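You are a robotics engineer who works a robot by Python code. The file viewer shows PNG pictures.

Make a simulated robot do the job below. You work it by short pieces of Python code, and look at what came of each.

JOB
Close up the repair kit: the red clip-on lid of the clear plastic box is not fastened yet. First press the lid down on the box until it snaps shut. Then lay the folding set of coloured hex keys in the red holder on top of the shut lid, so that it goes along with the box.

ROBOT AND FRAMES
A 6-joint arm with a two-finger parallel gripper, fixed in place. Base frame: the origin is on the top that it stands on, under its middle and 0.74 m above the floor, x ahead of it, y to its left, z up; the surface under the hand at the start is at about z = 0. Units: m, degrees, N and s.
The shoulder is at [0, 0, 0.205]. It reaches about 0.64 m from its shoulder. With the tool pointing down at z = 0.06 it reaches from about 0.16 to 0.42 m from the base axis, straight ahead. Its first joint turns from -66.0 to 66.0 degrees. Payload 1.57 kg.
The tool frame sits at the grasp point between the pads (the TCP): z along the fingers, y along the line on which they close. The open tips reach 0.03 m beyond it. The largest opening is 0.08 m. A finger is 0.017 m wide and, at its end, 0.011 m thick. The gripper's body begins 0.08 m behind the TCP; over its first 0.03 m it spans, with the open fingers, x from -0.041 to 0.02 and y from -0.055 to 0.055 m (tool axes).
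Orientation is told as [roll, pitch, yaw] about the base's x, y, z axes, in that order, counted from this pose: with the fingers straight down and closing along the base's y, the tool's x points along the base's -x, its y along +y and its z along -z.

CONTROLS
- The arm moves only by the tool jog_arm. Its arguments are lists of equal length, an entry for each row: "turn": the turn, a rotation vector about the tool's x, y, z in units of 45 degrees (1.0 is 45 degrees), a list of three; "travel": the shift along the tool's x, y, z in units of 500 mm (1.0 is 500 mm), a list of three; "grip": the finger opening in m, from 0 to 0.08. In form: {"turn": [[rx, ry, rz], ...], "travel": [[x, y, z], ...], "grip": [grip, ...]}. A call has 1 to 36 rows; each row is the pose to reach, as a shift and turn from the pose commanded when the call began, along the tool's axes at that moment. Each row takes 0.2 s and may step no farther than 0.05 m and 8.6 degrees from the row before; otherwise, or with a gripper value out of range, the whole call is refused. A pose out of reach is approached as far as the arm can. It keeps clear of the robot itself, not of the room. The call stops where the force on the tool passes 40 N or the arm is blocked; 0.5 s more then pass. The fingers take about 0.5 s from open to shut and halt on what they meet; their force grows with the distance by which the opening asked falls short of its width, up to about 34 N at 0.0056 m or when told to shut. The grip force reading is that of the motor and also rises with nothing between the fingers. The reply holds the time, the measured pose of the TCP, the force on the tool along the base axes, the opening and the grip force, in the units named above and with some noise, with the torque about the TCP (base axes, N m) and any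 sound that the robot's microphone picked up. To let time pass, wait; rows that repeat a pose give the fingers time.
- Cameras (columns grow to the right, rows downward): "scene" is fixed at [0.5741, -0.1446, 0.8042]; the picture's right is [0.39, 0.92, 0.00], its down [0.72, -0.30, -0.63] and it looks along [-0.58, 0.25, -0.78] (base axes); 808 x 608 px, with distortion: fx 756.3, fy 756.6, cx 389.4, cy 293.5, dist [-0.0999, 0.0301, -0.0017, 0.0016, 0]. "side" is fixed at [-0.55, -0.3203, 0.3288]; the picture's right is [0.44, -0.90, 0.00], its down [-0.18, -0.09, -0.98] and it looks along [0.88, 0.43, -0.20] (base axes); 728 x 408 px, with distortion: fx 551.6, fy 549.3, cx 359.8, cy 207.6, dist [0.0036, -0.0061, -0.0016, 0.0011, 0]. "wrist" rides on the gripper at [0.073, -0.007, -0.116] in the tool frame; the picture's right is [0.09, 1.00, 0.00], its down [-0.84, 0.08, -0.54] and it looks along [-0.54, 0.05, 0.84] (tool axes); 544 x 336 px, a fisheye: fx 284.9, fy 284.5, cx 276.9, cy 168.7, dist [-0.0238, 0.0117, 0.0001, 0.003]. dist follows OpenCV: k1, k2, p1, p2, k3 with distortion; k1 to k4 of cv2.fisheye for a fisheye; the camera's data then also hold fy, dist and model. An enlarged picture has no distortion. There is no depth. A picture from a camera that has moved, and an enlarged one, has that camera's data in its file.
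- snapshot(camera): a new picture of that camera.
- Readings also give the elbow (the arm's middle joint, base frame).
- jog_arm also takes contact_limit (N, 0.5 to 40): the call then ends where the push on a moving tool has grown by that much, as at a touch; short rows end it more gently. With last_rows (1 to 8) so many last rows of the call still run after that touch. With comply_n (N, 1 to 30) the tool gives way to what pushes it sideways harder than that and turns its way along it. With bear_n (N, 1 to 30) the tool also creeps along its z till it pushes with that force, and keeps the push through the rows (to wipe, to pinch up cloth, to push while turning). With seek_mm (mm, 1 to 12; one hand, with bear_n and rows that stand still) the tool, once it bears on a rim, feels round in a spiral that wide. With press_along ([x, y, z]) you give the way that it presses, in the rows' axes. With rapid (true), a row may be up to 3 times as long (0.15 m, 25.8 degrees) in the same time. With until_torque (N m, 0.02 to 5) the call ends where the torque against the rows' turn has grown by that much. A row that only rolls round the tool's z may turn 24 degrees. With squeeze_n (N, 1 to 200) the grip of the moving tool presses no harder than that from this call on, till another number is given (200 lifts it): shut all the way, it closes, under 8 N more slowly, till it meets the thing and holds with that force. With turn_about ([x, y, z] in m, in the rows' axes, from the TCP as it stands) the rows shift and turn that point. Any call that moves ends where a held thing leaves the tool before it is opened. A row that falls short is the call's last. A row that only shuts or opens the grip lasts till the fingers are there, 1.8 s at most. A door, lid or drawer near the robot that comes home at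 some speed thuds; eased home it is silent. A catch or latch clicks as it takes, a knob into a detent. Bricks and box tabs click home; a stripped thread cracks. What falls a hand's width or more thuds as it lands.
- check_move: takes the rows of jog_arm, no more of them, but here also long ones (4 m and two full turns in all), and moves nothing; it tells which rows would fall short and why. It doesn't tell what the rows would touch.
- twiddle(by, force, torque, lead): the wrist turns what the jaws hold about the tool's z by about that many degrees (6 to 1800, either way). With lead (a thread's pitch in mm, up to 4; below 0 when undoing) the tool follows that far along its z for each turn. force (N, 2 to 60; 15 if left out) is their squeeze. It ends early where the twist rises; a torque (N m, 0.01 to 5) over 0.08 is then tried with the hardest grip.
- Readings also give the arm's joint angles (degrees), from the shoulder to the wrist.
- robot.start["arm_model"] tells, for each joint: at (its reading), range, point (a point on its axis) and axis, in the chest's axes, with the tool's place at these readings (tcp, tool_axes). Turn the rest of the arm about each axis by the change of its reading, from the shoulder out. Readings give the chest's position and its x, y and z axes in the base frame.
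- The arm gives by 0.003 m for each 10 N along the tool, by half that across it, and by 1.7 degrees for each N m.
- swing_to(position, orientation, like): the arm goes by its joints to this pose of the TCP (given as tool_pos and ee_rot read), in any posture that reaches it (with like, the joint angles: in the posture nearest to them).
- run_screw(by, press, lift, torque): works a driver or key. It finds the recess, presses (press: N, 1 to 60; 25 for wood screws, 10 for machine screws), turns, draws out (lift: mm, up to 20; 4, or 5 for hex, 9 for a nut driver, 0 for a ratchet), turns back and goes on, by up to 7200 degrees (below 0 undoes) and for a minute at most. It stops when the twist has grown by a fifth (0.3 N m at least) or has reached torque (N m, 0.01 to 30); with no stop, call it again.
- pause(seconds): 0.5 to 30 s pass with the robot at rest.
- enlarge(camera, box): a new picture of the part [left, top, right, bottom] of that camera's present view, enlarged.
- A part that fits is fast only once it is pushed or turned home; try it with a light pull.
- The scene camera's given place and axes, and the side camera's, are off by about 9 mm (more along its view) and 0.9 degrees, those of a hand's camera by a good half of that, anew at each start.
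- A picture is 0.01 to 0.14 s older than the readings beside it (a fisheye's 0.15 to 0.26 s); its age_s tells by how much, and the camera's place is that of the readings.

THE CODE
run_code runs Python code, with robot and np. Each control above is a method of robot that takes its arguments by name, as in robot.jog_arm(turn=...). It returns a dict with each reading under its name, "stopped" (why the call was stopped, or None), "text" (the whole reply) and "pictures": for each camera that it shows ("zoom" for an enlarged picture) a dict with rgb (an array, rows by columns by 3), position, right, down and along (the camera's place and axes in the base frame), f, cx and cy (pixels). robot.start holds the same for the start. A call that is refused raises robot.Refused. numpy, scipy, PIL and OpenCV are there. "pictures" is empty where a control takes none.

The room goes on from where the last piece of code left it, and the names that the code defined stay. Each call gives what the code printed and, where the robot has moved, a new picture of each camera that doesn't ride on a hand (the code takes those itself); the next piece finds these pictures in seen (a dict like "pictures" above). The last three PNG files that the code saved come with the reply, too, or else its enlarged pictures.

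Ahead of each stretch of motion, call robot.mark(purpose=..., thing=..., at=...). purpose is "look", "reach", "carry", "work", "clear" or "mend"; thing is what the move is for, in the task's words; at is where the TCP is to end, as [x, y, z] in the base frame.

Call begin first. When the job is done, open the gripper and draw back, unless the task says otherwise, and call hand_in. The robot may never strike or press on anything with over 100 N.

Request:
begin()

```text
The code runs in /workdir/runs/start0.
t: 0.0
tool_pos: [0.2607, -0.1018, 0.2167]
ee_rot: [0.0, 0.0, -0.1]
contact_force: [0.2, 0.4, 0.2]
ft_torque: [-0.01, -0.04, -0.01]
width: 0.0799
gripper_force: 0.1
joint angles: [13.2, 15.4, 0.0, 77.6, 0.0, 86.9, -13.2]
elbow: [0.08, -0.022, 0.4149]
chest position: [-0.0002, 0.0003, 0.2059]
chest axes: [[1.0, 0.0002, 0.0], [-0.0002, 1.0, 0.0], [0.0, 0.0, 1.0]]
at 0 s; pictures: scene, side
```

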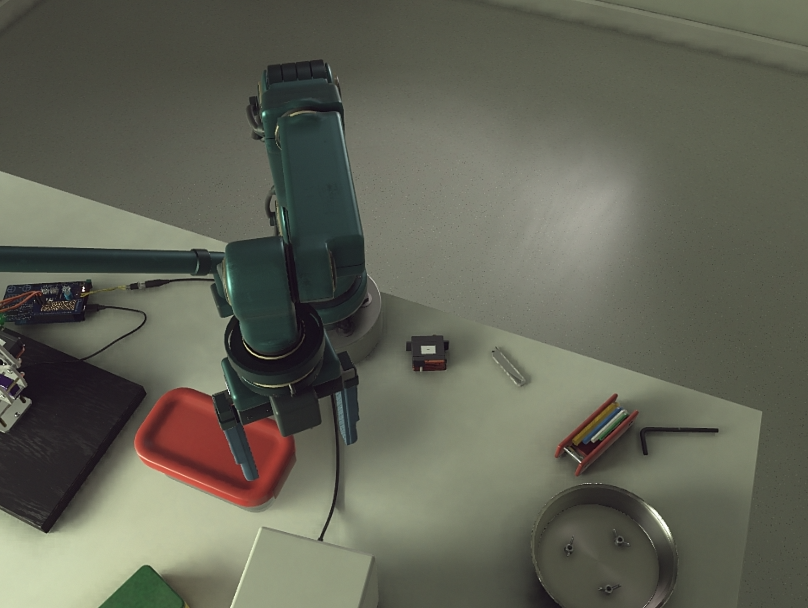

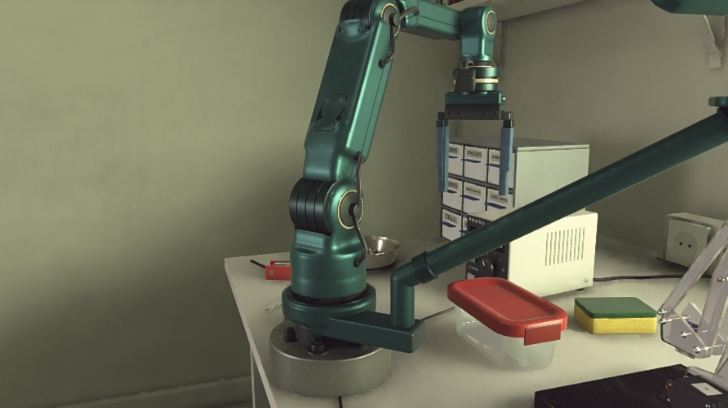

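```python
from PIL import Image
print(robot.start.keys())
print(robot.start['arm_model'])
for k,p in robot.start['pictures'].items():
    print(k,{a:b for a,b in p.items() if a!='rgb'})
w=robot.snapshot(camera='wrist')
p=w['pictures']['wrist'];print({a:b for a,b in p.items() if a!='rgb'})
Image.fromarray(p['rgb']).resize((1088,672),Image.LANCZOS).save('w0.png')
W0=p
z1=robot.enlarge(camera='scene',box=[120,370,320,520])['pictures']['zoom']
Image.fromarray(z1['rgb']).save('z1.png')
z2=robot.enlarge(camera='side',box=[430,260,590,380])['pictures']['zoom']
Image.fromarray(z2['rgb']).save('z2.png')
print({a:b for a,b in z1.items() if a!='rgb'},z1['rgb'].shape)
print({a:b for a,b in z2.items() if a!='rgb'},z2['rgb'].shape)
```

```text
dict_keys(['stopped', 'text', 't', 'tool_pos', 'ee_rot', 'contact_force', 'ft_torque', 'width', 'gripper_force', 'joint angles', 'elbow', 'chest position', 'chest axes', 'pictures', 'arm_model'])
{'at': [13.19, 15.43, 0.0, 77.62, -0.01, 86.94, -13.18], 'range': [[-64.0, 64.0], [-84.0, 118.0], [0.0, 0.0], [2.0, 147.0], [-164.0, 164.0], [-115.0, 115.0], [-172.0, 172.0]], 'point': [[0.0, 0.0, -0.105], [0.0, 0.0, 0.0], [0.0176, -0.0041, 0.0656], [0.0808, -0.0189, 0.2124], [0.1421, -0.0333, 0.2325], [0.2606, -0.1026, 0.2255], [0.2606, -0.1026, 0.1665]], 'axis': [[0.0, 0.0, -1.0], [0.2282, 0.9736, 0.0], [0.0, 0.0, 0.0], [0.2282, 0.9736, 0.0], [0.9722, -0.2279, -0.0532], [0.2282, 0.9736, -0.0001], [0.0001, -0.0001, -1.0]], 'slides': [False, False, False, False, False, False, False], 'tcp': [0.2606, -0.1026, 0.0115], 'tool_axes': [[-1.0, 0.0001, -0.0001], [0.0001, 1.0, -0.0001], [0.0001, -0.0001, -1.0]]}
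scene {'position': array([ 0.5741, -0.1446,  0.8042]), 'right': array([0.3914, 0.9202, 0.    ]), 'down': array([ 0.7165, -0.3047, -0.6275]), 'along': array([-0.5775,  0.2456, -0.7786]), 'f': 756.3, 'cx': 389.4, 'cy': 293.5, 'fy': 756.6, 'dist': array([-0.0999,  0.0301, -0.0017,  0.0016,  0.    ]), 'model': 'radial', 'age_s': 0.082}
wrist {'position': array([ 0.1875, -0.109 ,  0.3328]), 'right': array([-0.0918,  0.9957,  0.001 ]), 'down': array([0.8372, 0.0767, 0.5415]), 'along': array([ 0.5392,  0.0505, -0.8407]), 'f': 284.9, 'cx': 276.9, 'cy': 168.7, 'fy': 284.5, 'dist': array([-0.0238,  0.0117,  0.0001,  0.003 ]), 'model': 'fisheye', 'age_s': 0.171}
side {'position': array([-0.55  , -0.3203,  0.3288]), 'right': array([ 0.4402, -0.8979,  0.    ]), 'down': array([-0.1792, -0.0878, -0.9799]), 'along': array([ 0.8798,  0.4313, -0.1996]), 'f': 551.6, 'cx': 359.8, 'cy': 207.6, 'fy': 549.3, 'dist': array([ 0.0036, -0.0061, -0.0016,  0.0011,  0.    ]), 'model': 'radial', 'age_s': 0.049}
{'position': array([ 0.1875, -0.109 ,  0.3328]), 'right': array([-0.0918,  0.9957,  0.001 ]), 'down': array([0.8372, 0.0767, 0.5415]), 'along': array([ 0.5392,  0.0505, -0.8407]), 'f': 284.9, 'cx': 276.9, 'cy': 168.7, 'fy': 284.5, 'dist': array([-0.0238,  0.0117,  0.0001,  0.003 ]), 'model': 'fisheye', 'age_s': 0.171}
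{'position': array([ 0.5741, -0.1446,  0.8042]), 'right': array([0.3914, 0.9202, 0.    ]), 'down': array([ 0.7165, -0.3047, -0.6275]), 'along': array([-0.5775,  0.2456, -0.7786]), 'f': 2959.9, 'cx': 1080.4, 'cy': -299.7, 'age_s': 0.082} (609, 808, 3)
{'position': array([-0.55  , -0.3203,  0.3288]), 'right': array([ 0.4402, -0.8979,  0.    ]), 'down': array([-0.1792, -0.0878, -0.9799]), 'along': array([ 0.8798,  0.4313, -0.1996]), 'f': 1867.6, 'cx': -144.1, 'cy': -178.2, 'age_s': 0.049} (409, 728, 3)
at 0 s; pictures: w0.png, z1.png, z2.png
```

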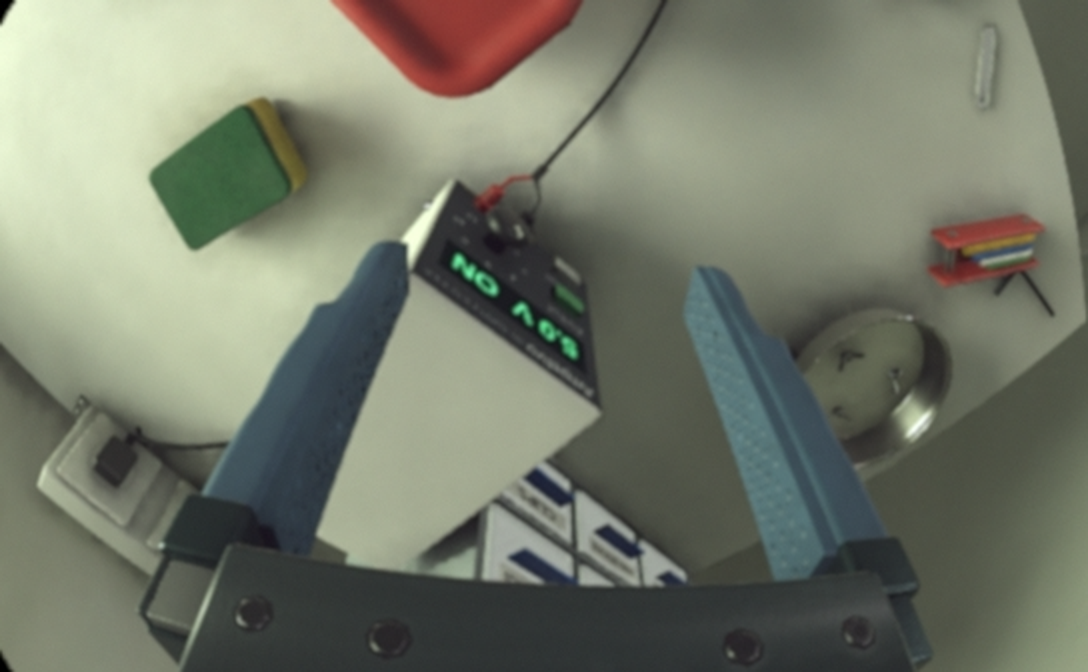

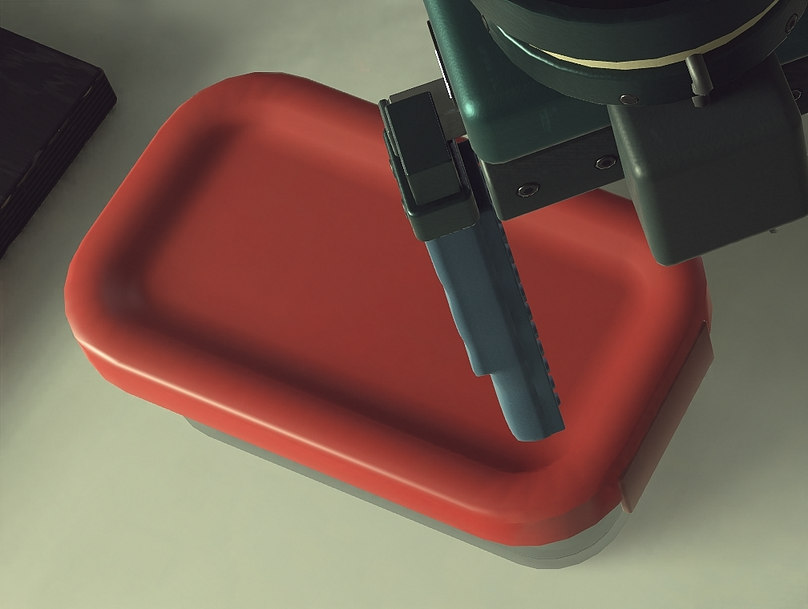

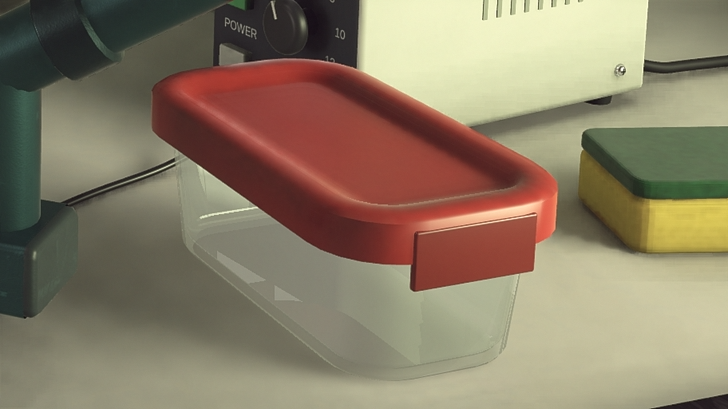

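```python
z3=robot.enlarge(camera='scene',box=[530,380,670,485])['pictures']['zoom']
Image.fromarray(z3['rgb']).save('z3.png')
z4=robot.enlarge(camera='side',box=[230,230,350,300])['pictures']['zoom']
Image.fromarray(z4['rgb']).save('z4.png')
z5=robot.enlarge(camera='side',box=[400,80,560,210])['pictures']['zoom']
Image.fromarray(z5['rgb']).save('z5.png')
for z in (z3,z4,z5): print({a:b for a,b in z.items() if a in('f','cx','cy')},z['rgb'].shape)
```

```text
{'f': 4224.7, 'cx': -788.7, 'cy': -484.1} (609, 808, 3)
{'f': 3202.9, 'cx': 769.5, 'cy': -130.8} (409, 728, 3)
{'f': 1727.6, 'cx': -12.0, 'cy': 400.7} (409, 728, 3)
at 0 s; pictures: z3.png, z4.png, z5.png
```

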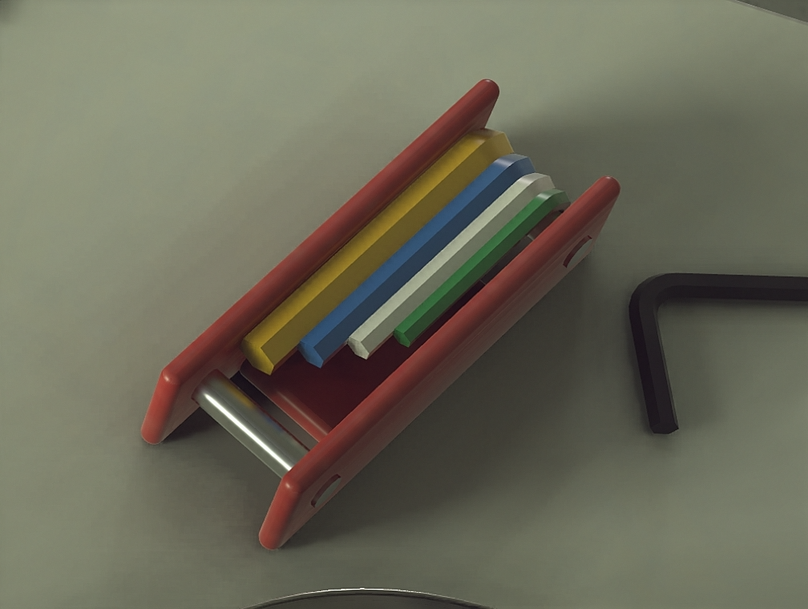

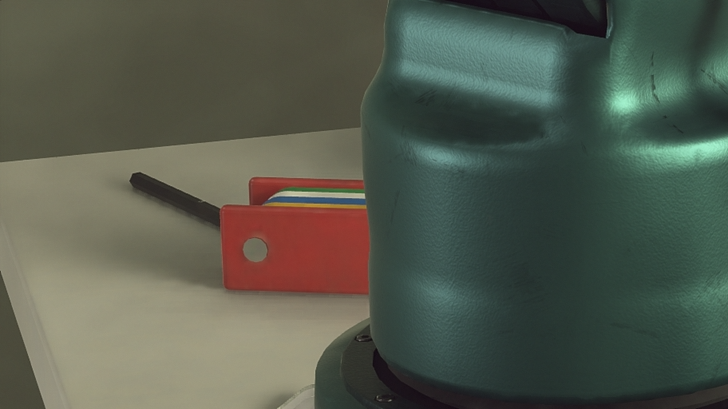

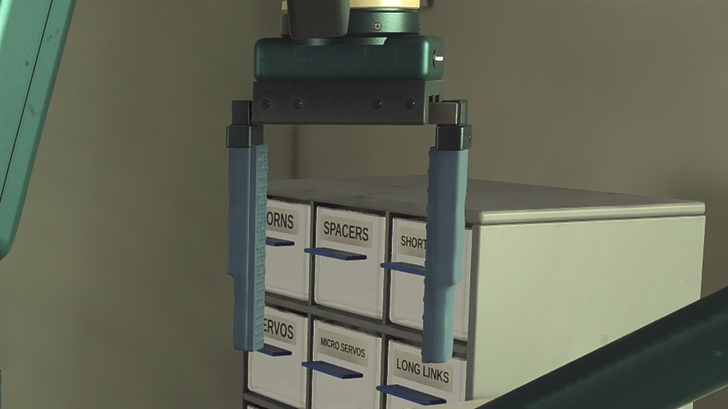

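```python
import cv2
from scipy.spatial.transform import Rotation as Rot
from scipy.optimize import least_squares
np.set_printoptions(precision=4,suppress=True)
def Kof(p): return np.array([[p['f'],0,p['cx']],[0,p.get('fy',p['f']),p['cy']],[0,0,1.]])
def Rof(p): return np.array([p['right'],p['down'],p['along']]).T
def ray(p,u,v):
    pt=np.array([[[u,v]]],float)
    if 'dist' in p and p.get('model')=='fisheye': n=cv2.fisheye.undistortPoints(pt,Kof(p),np.array(p['dist']))[0,0]
    elif 'dist' in p: n=cv2.undistortPoints(pt,Kof(p),np.array(p['dist']))[0,0]
    else: n=np.array([(u-p['cx'])/p['f'],(v-p['cy'])/p['f']])
    d=Rof(p)@np.array([n[0],n[1],1]); return np.array(p['position']),d/np.linalg.norm(d)
def onz(p,u,v,z):
    o,d=ray(p,u,v); return o+d*(z-o[2])/d[2]
def proj(p,X):
    X=np.atleast_2d(X).astype(float); c=(X-np.array(p['position']))@Rof(p)
    if 'dist' in p and p.get('model')=='fisheye': return cv2.fisheye.projectPoints(c[None],np.zeros(3),np.zeros(3),Kof(p),np.array(p['dist']))[0][0]
    if 'dist' in p: return cv2.projectPoints(c,np.zeros(3),np.zeros(3),Kof(p),np.array(p['dist']))[0][:,0]
    return np.c_[c[:,0]/c[:,2]*p['f']+p['cx'],c[:,1]/c[:,2]*p['f']+p['cy']]
def tri(*obs):
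    A=np.zeros((3,3));b=np.zeros(3);rs=[]
    for p,u,v in obs:
        o,d=ray(p,u,v);M=np.eye(3)-np.outer(d,d);A+=M;b+=M@o;rs.append((o,M))
    X=np.linalg.solve(A,b);return X,[round(float(np.linalg.norm(M@(X-o))),4) for o,M in rs]
tcp=np.array([0.2607,-0.1022,0.2167])
for s in(-1,1):
    t=tcp+[0,s*0.0455,-0.03]
    print(s,proj(z5,t),proj(z1,t),proj(robot.start['pictures']['scene'],t))
print('hex corners z=0', onz(z3,150,442,0),onz(z3,270,548,0), onz(z4,225,290,0))
for z in (0.025,0.03): print(z,[onz(z3,u,v,z) for u,v in [(170,372),(292,478),(490,83),(611,181)]])
print(tri((z3,490,83),(z4,223,207)),tri((z3,611,181),(z4,251,179)))
for z in (0.05,0.06,0.07): print(z,onz(z1,385,300,z),onz(z2,355,135,z))
print(onz(z2,380,379,0),onz(z2,490,360,0),onz(z2,186,250,0),onz(z1,550,568,0),onz(z1,190,422,0))
```

```text
-1 [[415.4072 355.8451]] [[518.3549 434.1026]] [[247.4731 478.9011]]
1 [[230.754  341.7651]] [[899.4386 290.0042]] [[343.4525 443.4053]]
hex corners z=0 [0.2814 0.1918 0.    ] [0.3114 0.2021 0.    ] [0.2325 0.2529 0.    ]
0.025 [array([0.2786, 0.1932, 0.025 ]), array([0.3084, 0.2034, 0.025 ]), array([0.2464, 0.2918, 0.025 ]), array([0.2766, 0.3017, 0.025 ])]
0.03 [array([0.2805, 0.191 , 0.03  ]), array([0.3101, 0.2012, 0.03  ]), array([0.2485, 0.289 , 0.03  ]), array([0.2785, 0.2988, 0.03  ])]
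(array([0.253 , 0.2794, 0.0244]), [0.0119, 0.0119]) (array([0.2827, 0.2894, 0.0241]), [0.0118, 0.0118])
0.05 [ 0.1375 -0.1715  0.05  ] [ 0.1911 -0.185   0.05  ]
0.06 [ 0.1433 -0.1712  0.06  ] [ 0.1645 -0.1898  0.06  ]
0.07 [ 0.1491 -0.1708  0.07  ] [ 0.1379 -0.1947  0.07  ]
[ 0.0848 -0.218   0.    ] [ 0.1169 -0.2513  0.    ] [ 0.1603 -0.1246  0.    ] [ 0.2085 -0.1518 -0.    ] [ 0.1247 -0.2357  0.    ]
at 0 s; pictures: none, as the robot has not moved
```

```python
def Z(cam,box,name):
    z=robot.enlarge(camera=cam,box=box)['pictures']['zoom']; Image.fromarray(z['rgb']).save(name+'.png'); z['cam']=cam; return z
z1['cam']=z3['cam']='scene'; z2['cam']=z4['cam']=z5['cam']='side'; W0['cam']='wrist'
z6=Z('scene',[200,340,400,490],'z6')
z7=Z('scene',[90,480,390,608],'z7')
z8=Z('side',[460,195,690,345],'z8')
```

```text
at 0 s; pictures: z6.png, z7.png, z8.png
```

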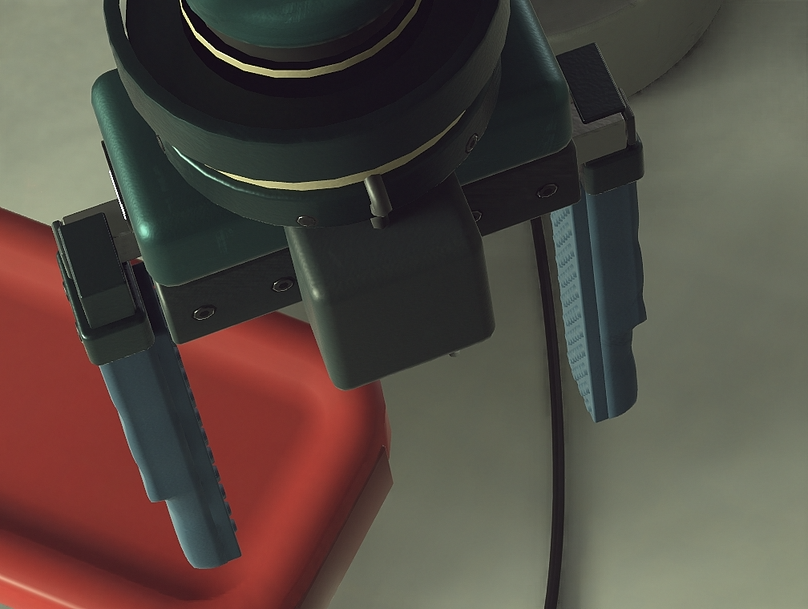

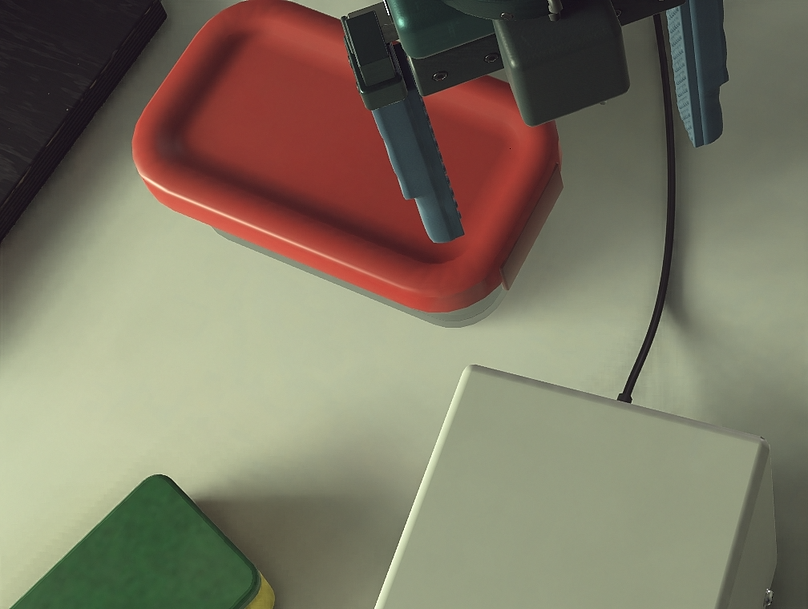

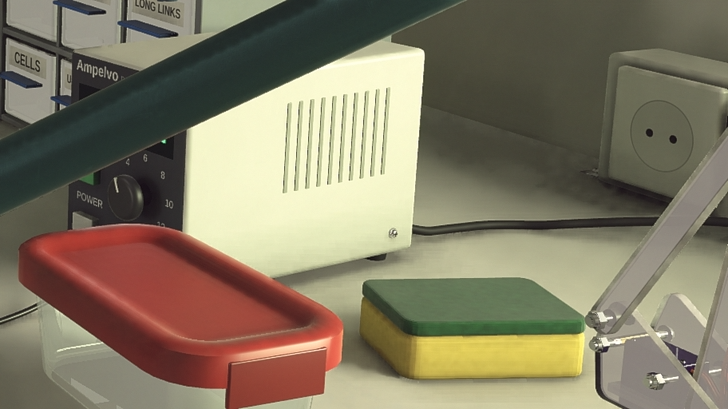

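```python
z9=Z('side',[250,300,430,405],'z9')
z10=Z('scene',[300,260,460,380],'z10')
z11=Z('side',[480,300,600,375],'z11')
```

```text
at 0 s; pictures: z9.png, z10.png, z11.png
```

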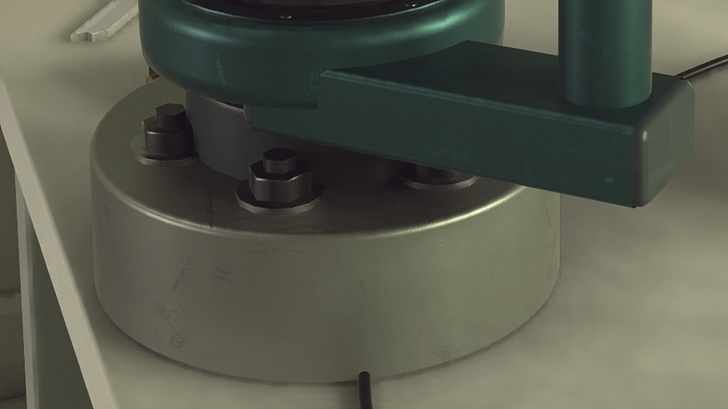

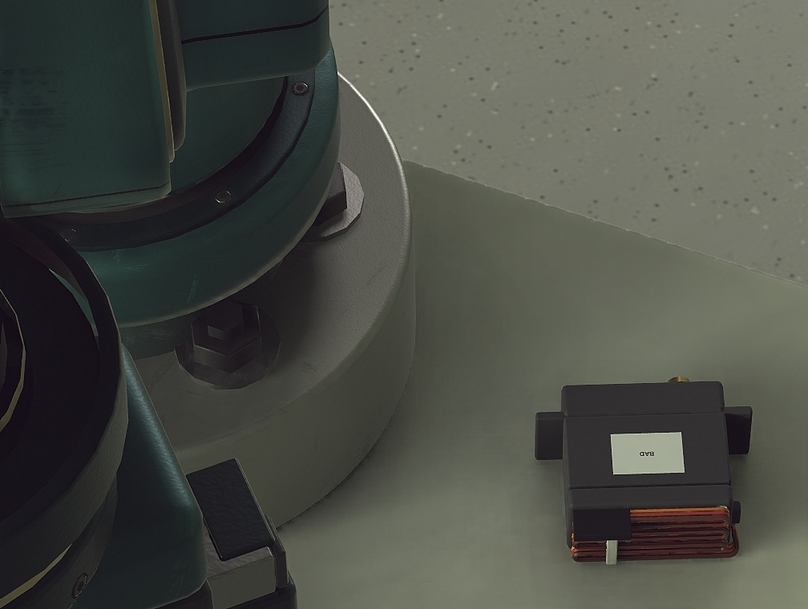

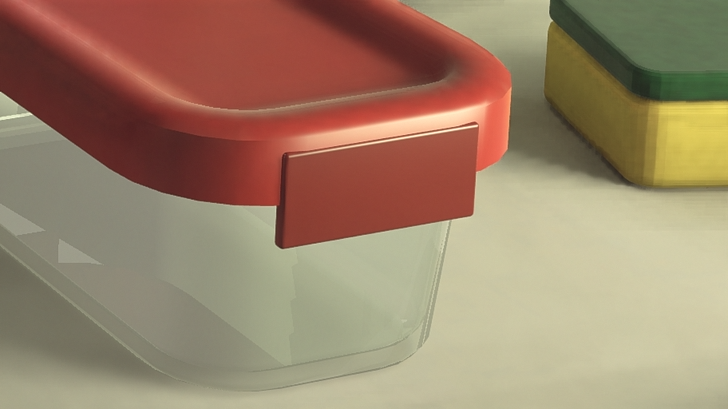

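```python
z12=Z('scene',[630,380,790,500],'z12')
z13=Z('scene',[0,300,240,540],'z13')
z14=Z('side',[520,330,728,408],'z14')
```

```text
at 0 s; pictures: z12.png, z13.png, z14.png
```

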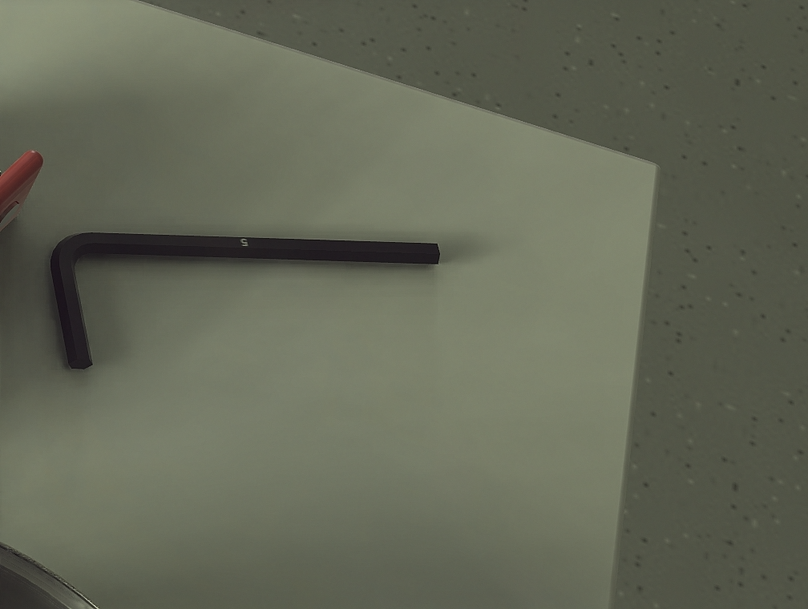

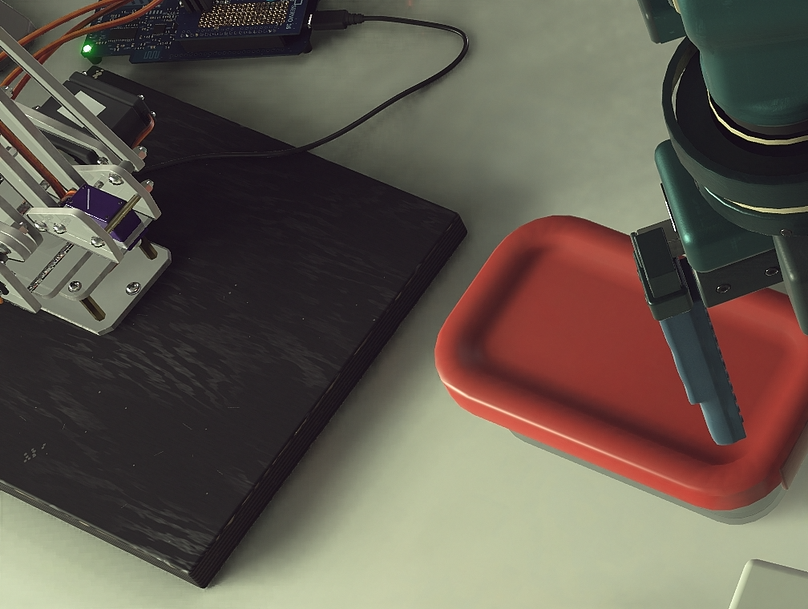

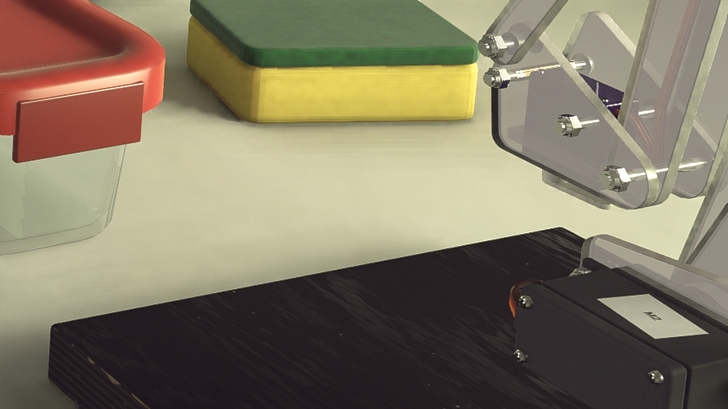

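```python
S0=dict(robot.start['pictures']['scene'],cam='scene'); D0=dict(robot.start['pictures']['side'],cam='side')
def corr(p,x):
    i={'scene':0,'side':6,'wrist':12}[p['cam']]
    q=dict(p); R0=Rof(p); U,_,Vt=np.linalg.svd(R0); R0=U@Vt
    R=R0@Rot.from_rotvec(x[i+3:i+6]).as_matrix()
    q['position']=np.array(p['position'])+R0@x[i:i+3]; q['right'],q['down'],q['along']=R.T; return q
def ang(p,u,v,X):
    o,d=ray(p,u,v); e=(X-o)/np.linalg.norm(X-o); c=e-d; return [c@p['right'],c@p['down']]
ties=[ # obs, z known
 ([(z13,458,213),(z14,51,325)],None),
 ([(z13,467,232),(z14,49,378)],0),
 ([(z13,191,574),(z14,561,227)],None),
 ([(z12,657,165),(D0,224,258)],0),
 ([(z12,438,254),(z4,134,179),(W0,1053/2-.25,314/2-.25)],0.0025),
 ([(z3,490,82),(z4,223,207),(W0,1026/2,216/2)][:2],None),
 ([(z3,611,180),(z4,251,179)],None),
 ([(z7,469,366),(W0,411/2,272/2)],None),
 ([(z7,768,439),(W0,601/2,410/2)],None),
 ([(z12,80,364),(W0,997/2,292/2)],0.0025),
]
known=[(z5,248.5,349,tcp+[0,.0455,-.03],.001),(z5,436.5,360,tcp+[0,-.0455,-.03],.001),
       (z6,214,563,tcp+[.006,-.0455,-.03],.002),(z6,614,417,tcp+[.006,.0455,-.03],.002),
       (W0,390/2,244/2,tcp+[-.006,-.0455,-.03],.012),(W0,708/2,268/2,tcp+[-.006,.0455,-.03],.012)]
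circ=[(z9,u,v) for u,v in [(130,337),(200,369),(300,383),(400,377),(480,352),(540,308)]]+[(z10,u,v) for u,v in [(283,524),(330,492),(380,437),(405,390)]]
def res(x,verb=False):
    r=[]
    for i,(sp,sa) in zip((0,6,12),((.005,.009),(.005,.009),(.003,.005))):
        r+=list(x[i:i+3]/np.array([sp,sp,sp*1.6]))+list(x[i+3:i+6]/sa)
    for p,u,v,X,s in known:
        a=np.array(ang(corr(p,x),u,v,X))/s; r+=list(a)
        if verb: print('known',a)
    for p,u,v in circ:
        X=onz(corr(p,x),u,v,0); r.append((np.hypot(*X[:2])-x[18])/.001)
        if verb: print('circ',r[-1])
    P=x[19:].reshape(-1,3)
    for (obs,zz),X in zip(ties,P):
        n=len(r)
        for p,u,v in obs: r+=list(np.array(ang(corr(p,x),u,v,X))/(.004 if p['cam']=='wrist' else .0008))
        if zz is not None: r.append((X[2]-zz)/.001)
        if verb: print(X,np.round(r[n:],1))
    r.append((P[0,2]-P[2,2])/.0005)
    return np.array(r)
x0=np.r_[np.zeros(18),.07,np.concatenate([tri(*o)[0] for o,_ in ties])]
sol=least_squares(res,x0,x_scale=.01); XC=sol.x
res(XC,True);print(XC[:19],sol.cost)
```

```text
known [ 0.5274 -0.3025]
known [-0.4735  0.263 ]
known [ 0.9805 -0.1584]
known [-0.1512 -0.3577]
known [0.5574 0.0547]
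known [-0.5405  0.3001]
circ 0.11280395339341442
circ -0.26984095006922504
circ -0.5022874132062649
circ 0.5992545661047677
circ 0.28133877738588386
circ -0.49486804123355377
circ -0.22140123006841872
circ -0.09252607822933523
circ 0.09786703135271357
circ 0.48965938455693137
[ 0.0144 -0.2408  0.018 ] [0.2 0.  0.1 0.1]
[ 0.0146 -0.241   0.0003] [0.2 0.  0.1 0.1 0.3]
[ 0.1514 -0.3829  0.018 ] [-0.4  0.  -0.3 -0.1]
[ 0.3305  0.4459 -0.0002] [ 0.1 -0.3  0.3  0.  -0.2]
[0.3308 0.377  0.0024] [-0.1  0.2 -0.1 -0.1  0.4 -0.1 -0.1]
[0.2488 0.2777 0.0275] [-0.1  0.1 -0.2 -0.1]
[0.2783 0.2878 0.0275] [-0.   0.1 -0.1 -0. ]
[ 0.2893 -0.1552  0.1359] [ 0.3 -0.  -0.5 -0.1]
[ 0.3524 -0.0698  0.1359] [-0.3  0.2  0.6  0.1]
[0.3215 0.2787 0.0025] [ 0.  -0.1 -0.2  0.1 -0. ]
[ 0.0004  0.0016  0.0071 -0.0067 -0.0091 -0.0034 -0.0028  0.0024  0.0024
  0.0083 -0.0074  0.0099  0.0011  0.001  -0.0015 -0.0005  0.0015 -0.0004
  0.0735] 6.146358114352322
at 0 s; pictures: none, as the robot has not moved
```

```python
C=lambda p:corr(p,XC)
H=np.array([onz(C(z3),u,v,0.027) for u,v in [(170,373),(292,479),(490,83),(611,181)]]);print(H,H.mean(0))
print('bottom',onz(C(z3),151,438,0.001),onz(C(z3),270,544,0.001))
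ax=(H[2]+H[3]-H[0]-H[1])/2;print('len',np.linalg.norm(ax),np.degrees(np.arctan2(ax[1],ax[0])),'w',np.linalg.norm(H[1]-H[0]))
def rrect(L,W,r,n=16):
    P=[]
    for k,(sx,sy) in enumerate([(1,1),(-1,1),(-1,-1),(1,-1)]):
        a=np.linspace(0,np.pi/2,n)+k*np.pi/2
        P.append(np.c_[sx*(L/2-r)+r*np.cos(a),sy*(W/2-r)+r*np.sin(a)])
    return np.vstack(P)
def lidpts(q):
    cx,cy,zb,yaw,rx,ry,L,W,r,h,f=q
    P=[np.c_[rrect(L,W,r),np.zeros(64)]]
    for a in np.linspace(0,np.pi/2,5):
        d=f*(1-np.cos(a)); P.append(np.c_[rrect(L-2*d,W-2*d,r-d),np.full(64,h-f+f*np.sin(a))])
    P=np.vstack(P); return Rot.from_euler('xyz',[rx,ry,yaw]).apply(P)+[cx,cy,zb]
def redcont(p):
    a=cv2.GaussianBlur(p['rgb'],(3,3),0).astype(float); m=((a[...,0]>1.45*a[...,1])&(a[...,0]>45)).astype(np.uint8)
    m=cv2.morphologyEx(m,cv2.MORPH_CLOSE,np.ones((7,7),np.uint8))
    cs,_=cv2.findContours(m,cv2.RETR_EXTERNAL,cv2.CHAIN_APPROX_NONE); return max(cs,key=cv2.contourArea)[::6,0].astype(float)
from scipy.spatial import ConvexHull
def hulld(uv,pts):
    E=ConvexHull(uv).equations; return (pts@E[:,:2].T+E[:,2]).max(1)
def fitlid(ps,q0,fix=None):
    cs=[(C(p),redcont(p)) for p in ps]
    def rs(q):
        if fix is not None: q=np.r_[q,fix]
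        return np.concatenate([hulld(proj(p,lidpts(q)),c) for p,c in cs])
    s=least_squares(rs,q0,loss='soft_l1',f_scale=3,x_scale=.01)
    s=least_squares(rs,s.x,loss='cauchy',f_scale=1,x_scale=.01)
    print('median',np.median(abs(s.fun)));return s.x if fix is None else np.r_[s.x,fix]
Q=fitlid([z1,z2],[.15,-.18,.05,np.radians(45),0,0,.18,.11,.025,.015,.004]);print(Q,np.degrees(Q[3:6]))
bb=[(z2,u,v) for u,v in [(190,257),(230,289),(280,328),(325,362),(350,374),(385,380),(430,375),(470,368),(495,358)]]+[(z1,u,v) for u,v in [(195,427),(300,472),(400,514),(500,557),(550,568),(590,560),(612,542)]]
B=np.array([onz(C(p),u,v,0.001) for p,u,v in bb])
Rl=Rot.from_euler('z',Q[3]);print(Rl.inv().apply(B-[Q[0],Q[1],0]))
for p,n in((z1,'o1'),(z2,'o2')):
    im=p['rgb'].copy();uv=proj(C(p),lidpts(Q))
    for k in (0,1,5): cv2.polylines(im,[uv[64*k:64*k+64].round().astype(np.int32)],True,(0,255,255),1)
    Image.fromarray(im).save(n+'.png')
print('pole',tri((C(S0),212,262),(C(D0),405,275)))
```

```text
[[0.2811 0.1816 0.027 ]
 [0.3103 0.1919 0.027 ]
 [0.2487 0.278  0.027 ]
 [0.2783 0.288  0.027 ]] [0.2796 0.2349 0.027 ]
bottom [0.2825 0.1814 0.001 ] [0.312  0.1916 0.001 ]
len 0.10150810849461914 108.48877560623978 w 0.031009812638126542
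median 0.7367272287034314
[ 0.148  -0.177   0.0523  0.788   0.0028  0.0006  0.1692  0.097   0.03
  0.0163  0.0029] [45.1517  0.1591  0.0343]
[[ 0.0488  0.0372  0.001 ]
 [ 0.0166  0.037   0.001 ]
 [-0.0196  0.0364  0.001 ]
 [-0.0487  0.0354  0.001 ]
 [-0.0596  0.032   0.001 ]
 [-0.0677  0.0229  0.001 ]
 [-0.07    0.0057  0.001 ]
 [-0.0704 -0.011   0.001 ]
 [-0.0671 -0.0242  0.001 ]
 [-0.0563 -0.0349  0.001 ]
 [-0.021  -0.0353  0.001 ]
 [ 0.0119 -0.0354  0.001 ]
 [ 0.0443 -0.0359  0.001 ]
 [ 0.0588 -0.0334  0.001 ]
 [ 0.0681 -0.0271  0.001 ]
 [ 0.0713 -0.0201  0.001 ]]
pole (array([-0.033 , -0.1143,  0.1444]), [0.0032, 0.0032])
at 0 s; pictures: o1.png, o2.png
```

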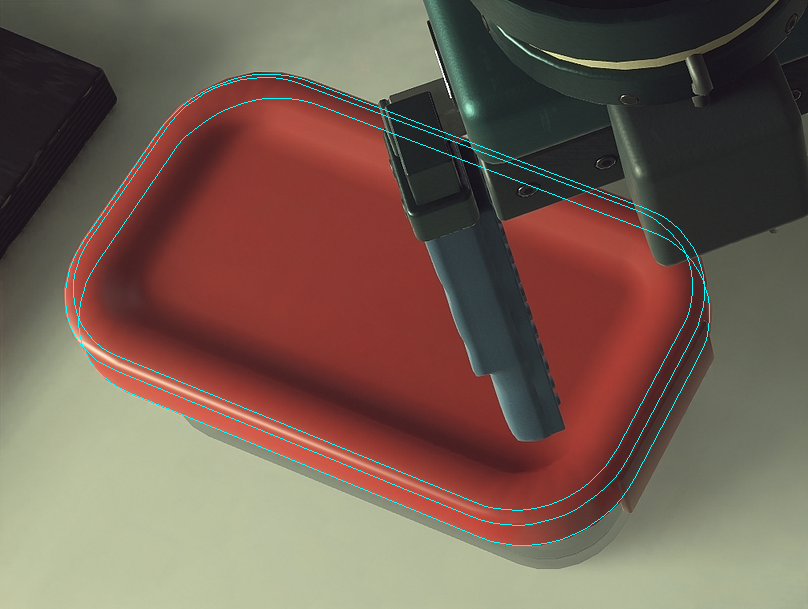

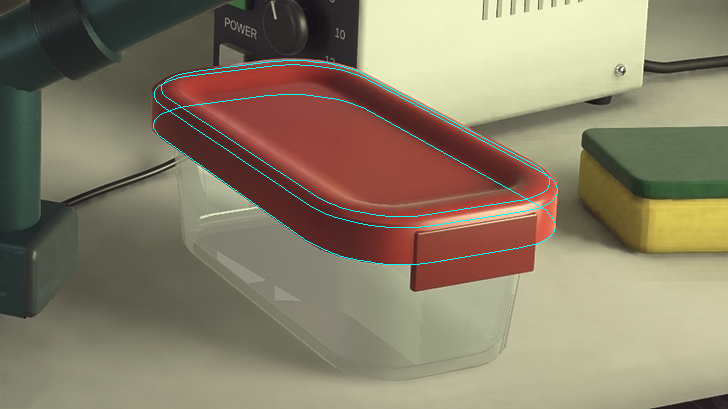

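```python
def plane(p,a,b):
    o,d1=ray(p,*a);_,d2=ray(p,*b);n=np.cross(d1,d2);return n/np.linalg.norm(n)
dp=np.cross(plane(C(S0),(190,262),(0,259)),plane(C(D0),(440,261),(728,127)));dp/=np.linalg.norm(dp);print('pole dir',dp)
R0=np.diag([-1.,1,-1])
def Rt(rpy): return Rot.from_euler('xyz',rpy,degrees=True).as_matrix()@R0
cmd={'p':tcp.copy(),'R':Rt([0,0,0])}
def rows(P,Y,G):
    R=cmd['R']
    return dict(turn=[(Rot.from_matrix(R.T@Rt([0,0,y])).as_rotvec(degrees=True)/45).tolist() for y in Y],
                travel=[(R.T@(np.array(p)-cmd['p'])/.5).tolist() for p in P],grip=[float(g) for g in G])
def go(P,Y,G,**k):
    r=robot.jog_arm(**rows(P,Y,G),**k)
    cmd['p']=np.array(P[-1],float);cmd['R']=Rt([0,0,Y[-1]])
    if r['stopped'] or k.get('bear_n'): cmd['p']=np.array(r['tool_pos'],float)
    print(r['text']);return r
def ease(n): t=np.arange(1,n+1)/n; return t*t*(3-2*t)
LID=np.array([Q[0],Q[1]])
goal=np.r_[LID,0.105]
s=ease(8)
P=[tcp+(goal-tcp)*a for a in s]; G=0.08*(1-np.clip(np.arange(1,9)/6,0,1))
print(robot.check_move(**rows(P,[0]*8,G))['text'])
robot.mark(purpose='reach',thing='red clip-on lid',at=goal.tolist())
r=go(P,[0]*8,G)
print(r['pictures'].keys())
a1=Z('side',[430,230,600,380],'a1'); a2=Z('scene',[120,370,320,520],'a2')
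```

```text
pole dir [ 0.0846 -0.8616  0.5005]
every row is in reach
t: 2.1
tool_pos: [0.1483, -0.1778, 0.1053]
ee_rot: [-0.1, -0.1, 0.0]
contact_force: [-0.4, -0.6, -0.7]
ft_torque: [-0.05, -0.03, 0.01]
width: 0.0
gripper_force: 25.4
joint angles: [40.1, 10.1, 0.0, 119.4, 0.0, 50.3, -40.2]
elbow: [0.0478, -0.0412, 0.4244]
joints allow a turn about the tool's z of: [210.0, -130.0]
chest position: [-0.0002, 0.0003, 0.2059]
chest axes: [[1.0, 0.0, 0.0], [0.0, 1.0, 0.0], [0.0, 0.0, 1.0]]
dict_keys([])
at 2 s; pictures: scene, side, a1.png, a2.png
```

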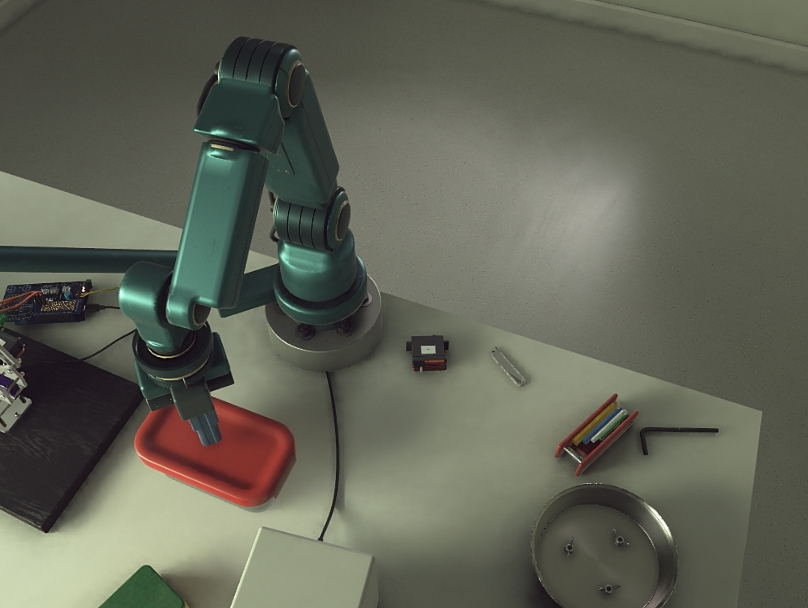

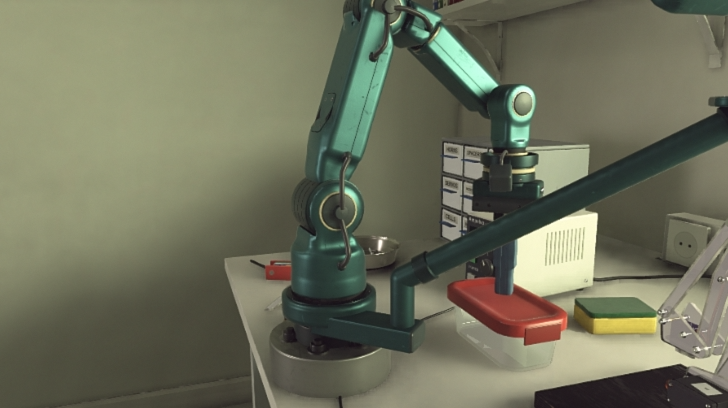

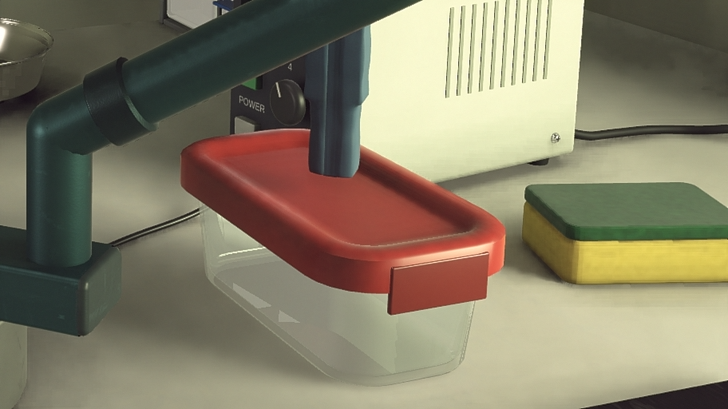

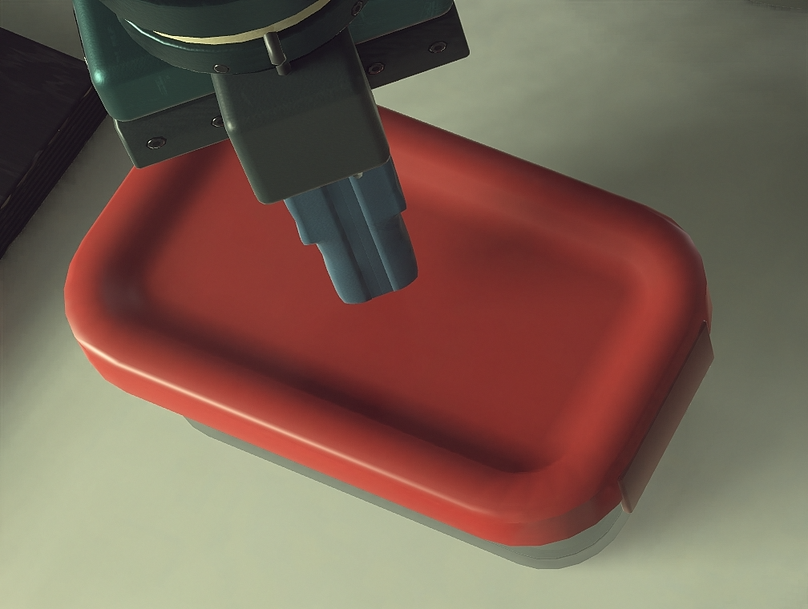

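```python
zs=list(np.r_[0.102,0.099,0.097,np.arange(0.0958,0.075,-0.0012)])
robot.mark(purpose='work',thing='red clip-on lid',at=[LID[0],LID[1],0.089])
r=go([np.r_[LID,z] for z in zs],[0]*len(zs),[0]*len(zs),contact_limit=28)
print(r['stopped'])
b1=Z('side',[430,260,590,380],'b1'); b2=Z('scene',[120,370,320,520],'b2')
Q1=fitlid([b2,b1],Q[:6],Q[6:]);print(Q1[:3],np.degrees(Q1[3:6]))
```

```text
t: 5.6
tool_pos: [0.1482, -0.1781, 0.0931]
ee_rot: [-0.2, 0.0, 0.0]
contact_force: [0.3, -0.2, 2.2]
ft_torque: [0.02, 0.04, 0.02]
width: 0.0
gripper_force: 25.6
joint angles: [40.1, 11.9, 0.0, 121.0, -0.1, 47.0, -40.0]
elbow: [0.0545, -0.0463, 0.4215]
joints allow a turn about the tool's z of: [210.0, -130.0]
chest position: [-0.0002, 0.0003, 0.2059]
chest axes: [[1.0, 0.0, 0.0], [0.0, 1.0, 0.0], [0.0, 0.0, 1.0]]
heard: snap
stopped in row 15: the force on the tool changed by as much as was asked; the commanded pose now lies on the row's line, as far along as the tool got
stopped in row 15: the force on the tool changed by as much as was asked; the commanded pose now lies on the row's line, as far along as the tool got
median 0.7507510337946712
[ 0.1481 -0.1771  0.0511] [45.2083  0.3176  0.0492]
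at 6 s; pictures: scene, side, b1.png, b2.png
```

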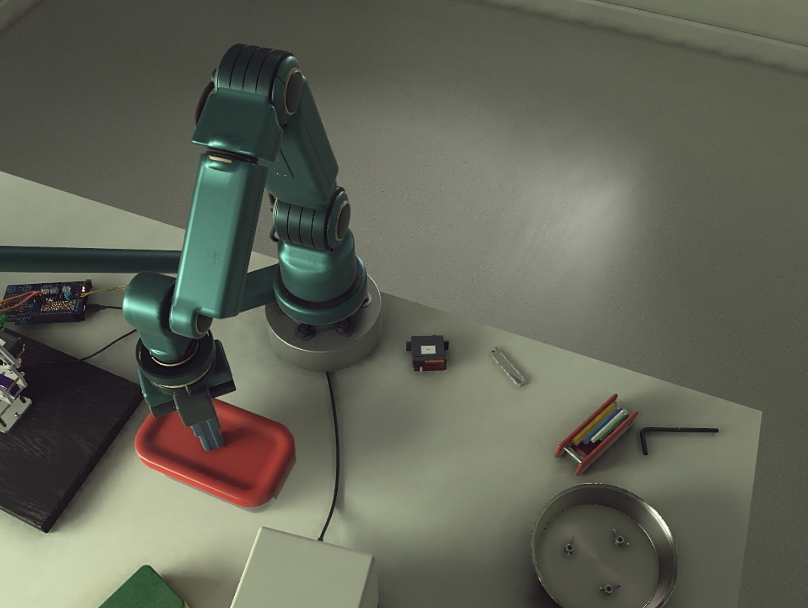

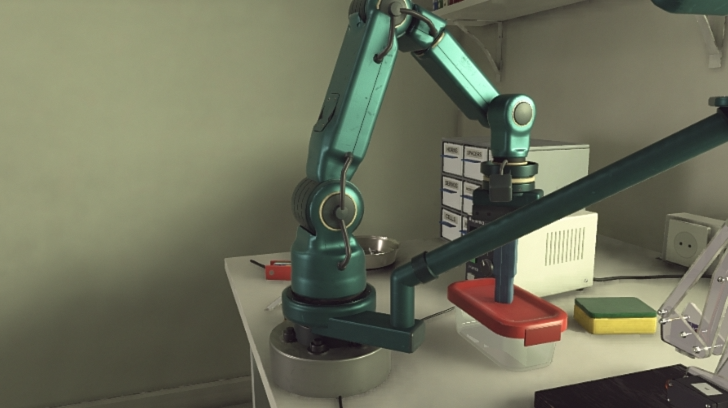

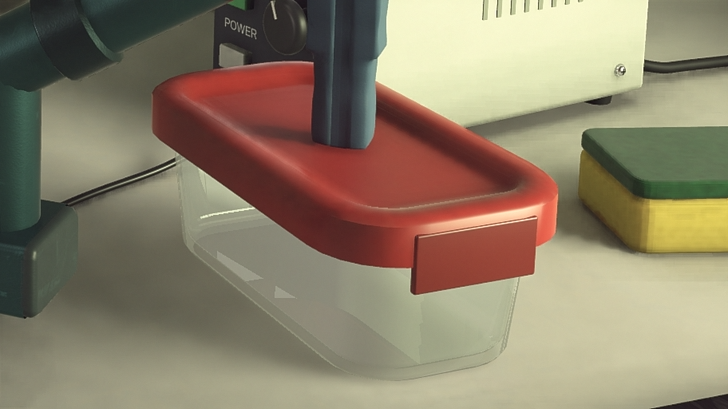

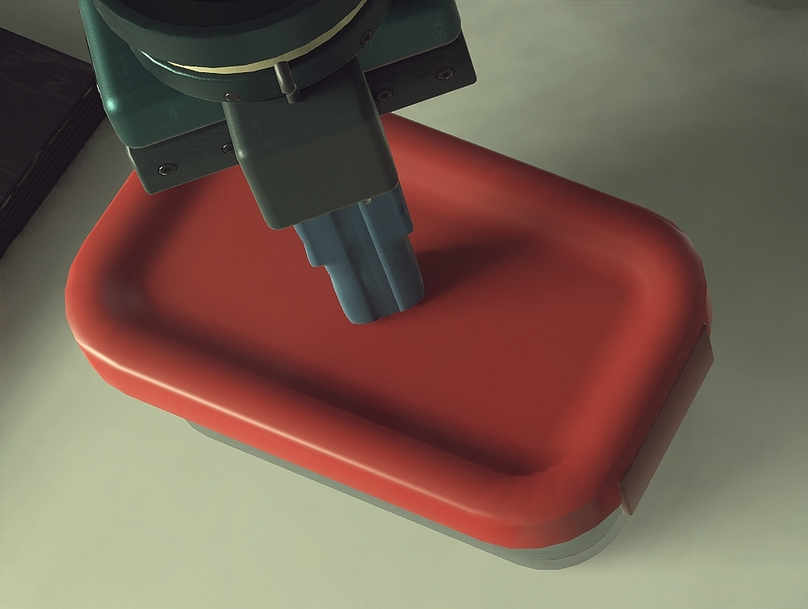

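```python
print('tip check',tri((C(b1),343,146),(C(b2),384,312)))
print('bowl',[onz(C(S0),u,v,0.03) for u,v in [(600,483),(532,540),(678,565)]],'cabinet',[onz(C(W0),u/2,v/2,0) for u,v in [(545,460),(690,575)]])
def trap(n,a=0.3):
    t=np.linspace(0,1,1001); v=np.clip(np.minimum(t,1-t)/a,0,1); v=np.sin(v*np.pi/2); s=np.cumsum(v); s=(s-s[0])/(s[-1]-s[0]); return np.interp(np.arange(1,n+1)/n,t,s)
def bez(cp,s):
    from math import comb
    cp=np.array(cp,float);k=len(cp)-1;t=np.linspace(0,1,600)[:,None]
    B=sum(comb(k,i)*t**i*(1-t)**(k-i)*cp[i] for i in range(k+1))
    L=np.r_[0,np.cumsum(np.linalg.norm(np.diff(B,axis=0),axis=1))]
    return np.array([np.interp(s*L[-1],L,B[:,j]) for j in range(3)]).T
HX=H.mean(0)[:2]+[0.0005,0]; HY=108.5
n=20;s=trap(n,.25);p0=cmd['p'].copy();g=np.r_[HX,0.078]
P=bez([p0,p0+[0,0,.085],g+[0,0,.10],g],s)
Y=HY*np.clip((s-.015)/.96,0,1);G=0.06*np.clip((s-.15)/.55,0,1);G[G<0.012]=0
print(np.c_[P,Y,G]);print(np.abs(np.diff(Y)).max())
ck=robot.check_move(**rows(P,Y,G))['text'];print(ck)
if 'every row' in ck:
    robot.mark(purpose='reach',thing='folding set of coloured hex keys in the red holder',at=[HX[0],HX[1],0.036])
    r=go(P,Y,G)
    W1=dict(robot.snapshot(camera='wrist')['pictures']['wrist'],cam='wrist')
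    im=cv2.resize(W1['rgb'],None,fx=2,fy=2,interpolation=cv2.INTER_CUBIC)
    for u,v in proj(C(W1),H): cv2.circle(im,(int(u*2+.5),int(v*2+.5)),3,(0,255,255),-1)
    Image.fromarray(im).save('w1.png')
    c1=Z('scene',[520,350,700,485],'c1');c2=Z('side',[230,200,370,300],'c2')
```

```text
tip check (array([ 0.152 , -0.1782,  0.0604]), [0.001, 0.001])
bowl [array([0.3395, 0.1981, 0.03  ]), array([0.3664, 0.0986, 0.03  ]), array([0.4504, 0.2239, 0.03  ])] cabinet [array([ 0.5232, -0.0831,  0.    ]), array([0.6934, 0.0879, 0.    ])]
[[  0.1483  -0.1777   0.0978   0.       0.    ]
 [  0.1501  -0.1722   0.1098   2.5434   0.    ]
 [  0.1549  -0.1571   0.1231   7.4217   0.    ]
 [  0.1621  -0.1344   0.134   13.5593   0.    ]
 [  0.1706  -0.1079   0.1421  20.3554   0.    ]
 [  0.1794  -0.0803   0.1477  27.2611   0.    ]
 [  0.1883  -0.0524   0.1515  34.1669   0.0183]
 [  0.1973  -0.0244   0.1539  41.0726   0.0249]
 [  0.2063   0.0037   0.1549  47.9784   0.0316]
 [  0.2152   0.0318   0.1549  54.8842   0.0382]
 [  0.2242   0.0599   0.1536  61.7899   0.0449]
 [  0.2331   0.0879   0.1512  68.6957   0.0516]
 [  0.242    0.1158   0.1474  75.6014   0.0582]
 [  0.2509   0.1434   0.142   82.5072   0.06  ]
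 [  0.2596   0.1706   0.1344  89.4129   0.06  ]
 [  0.2678   0.1964   0.124   96.2023   0.06  ]
 [  0.2746   0.2176   0.1104 102.3202   0.06  ]
 [  0.2787   0.2306   0.095  107.168    0.06  ]
 [  0.28     0.2346   0.0825 108.5      0.06  ]
 [  0.2801   0.2349   0.078  108.5      0.06  ]]
6.905756601226784
every row is in reach
t: 10.0
tool_pos: [0.2807, 0.2373, 0.0784]
ee_rot: [-0.1, -0.1, 108.4]
contact_force: [-0.5, 0.1, -0.5]
ft_torque: [-0.01, 0.01, -0.03]
width: 0.0608
gripper_force: 0.2
joint angles: [-46.5, 45.2, 0.0, 68.3, 0.0, 66.3, -62.0]
elbow: [0.1212, 0.1296, 0.3481]
joints allow a turn about the tool's z of: [230.0, -110.0]
chest position: [-0.0002, 0.0003, 0.2059]
chest axes: [[1.0, 0.0, 0.0], [0.0, 1.0, 0.0], [0.0, 0.0, 1.0]]
at 10 s; pictures: scene, side, w1.png, c1.png, c2.png
```

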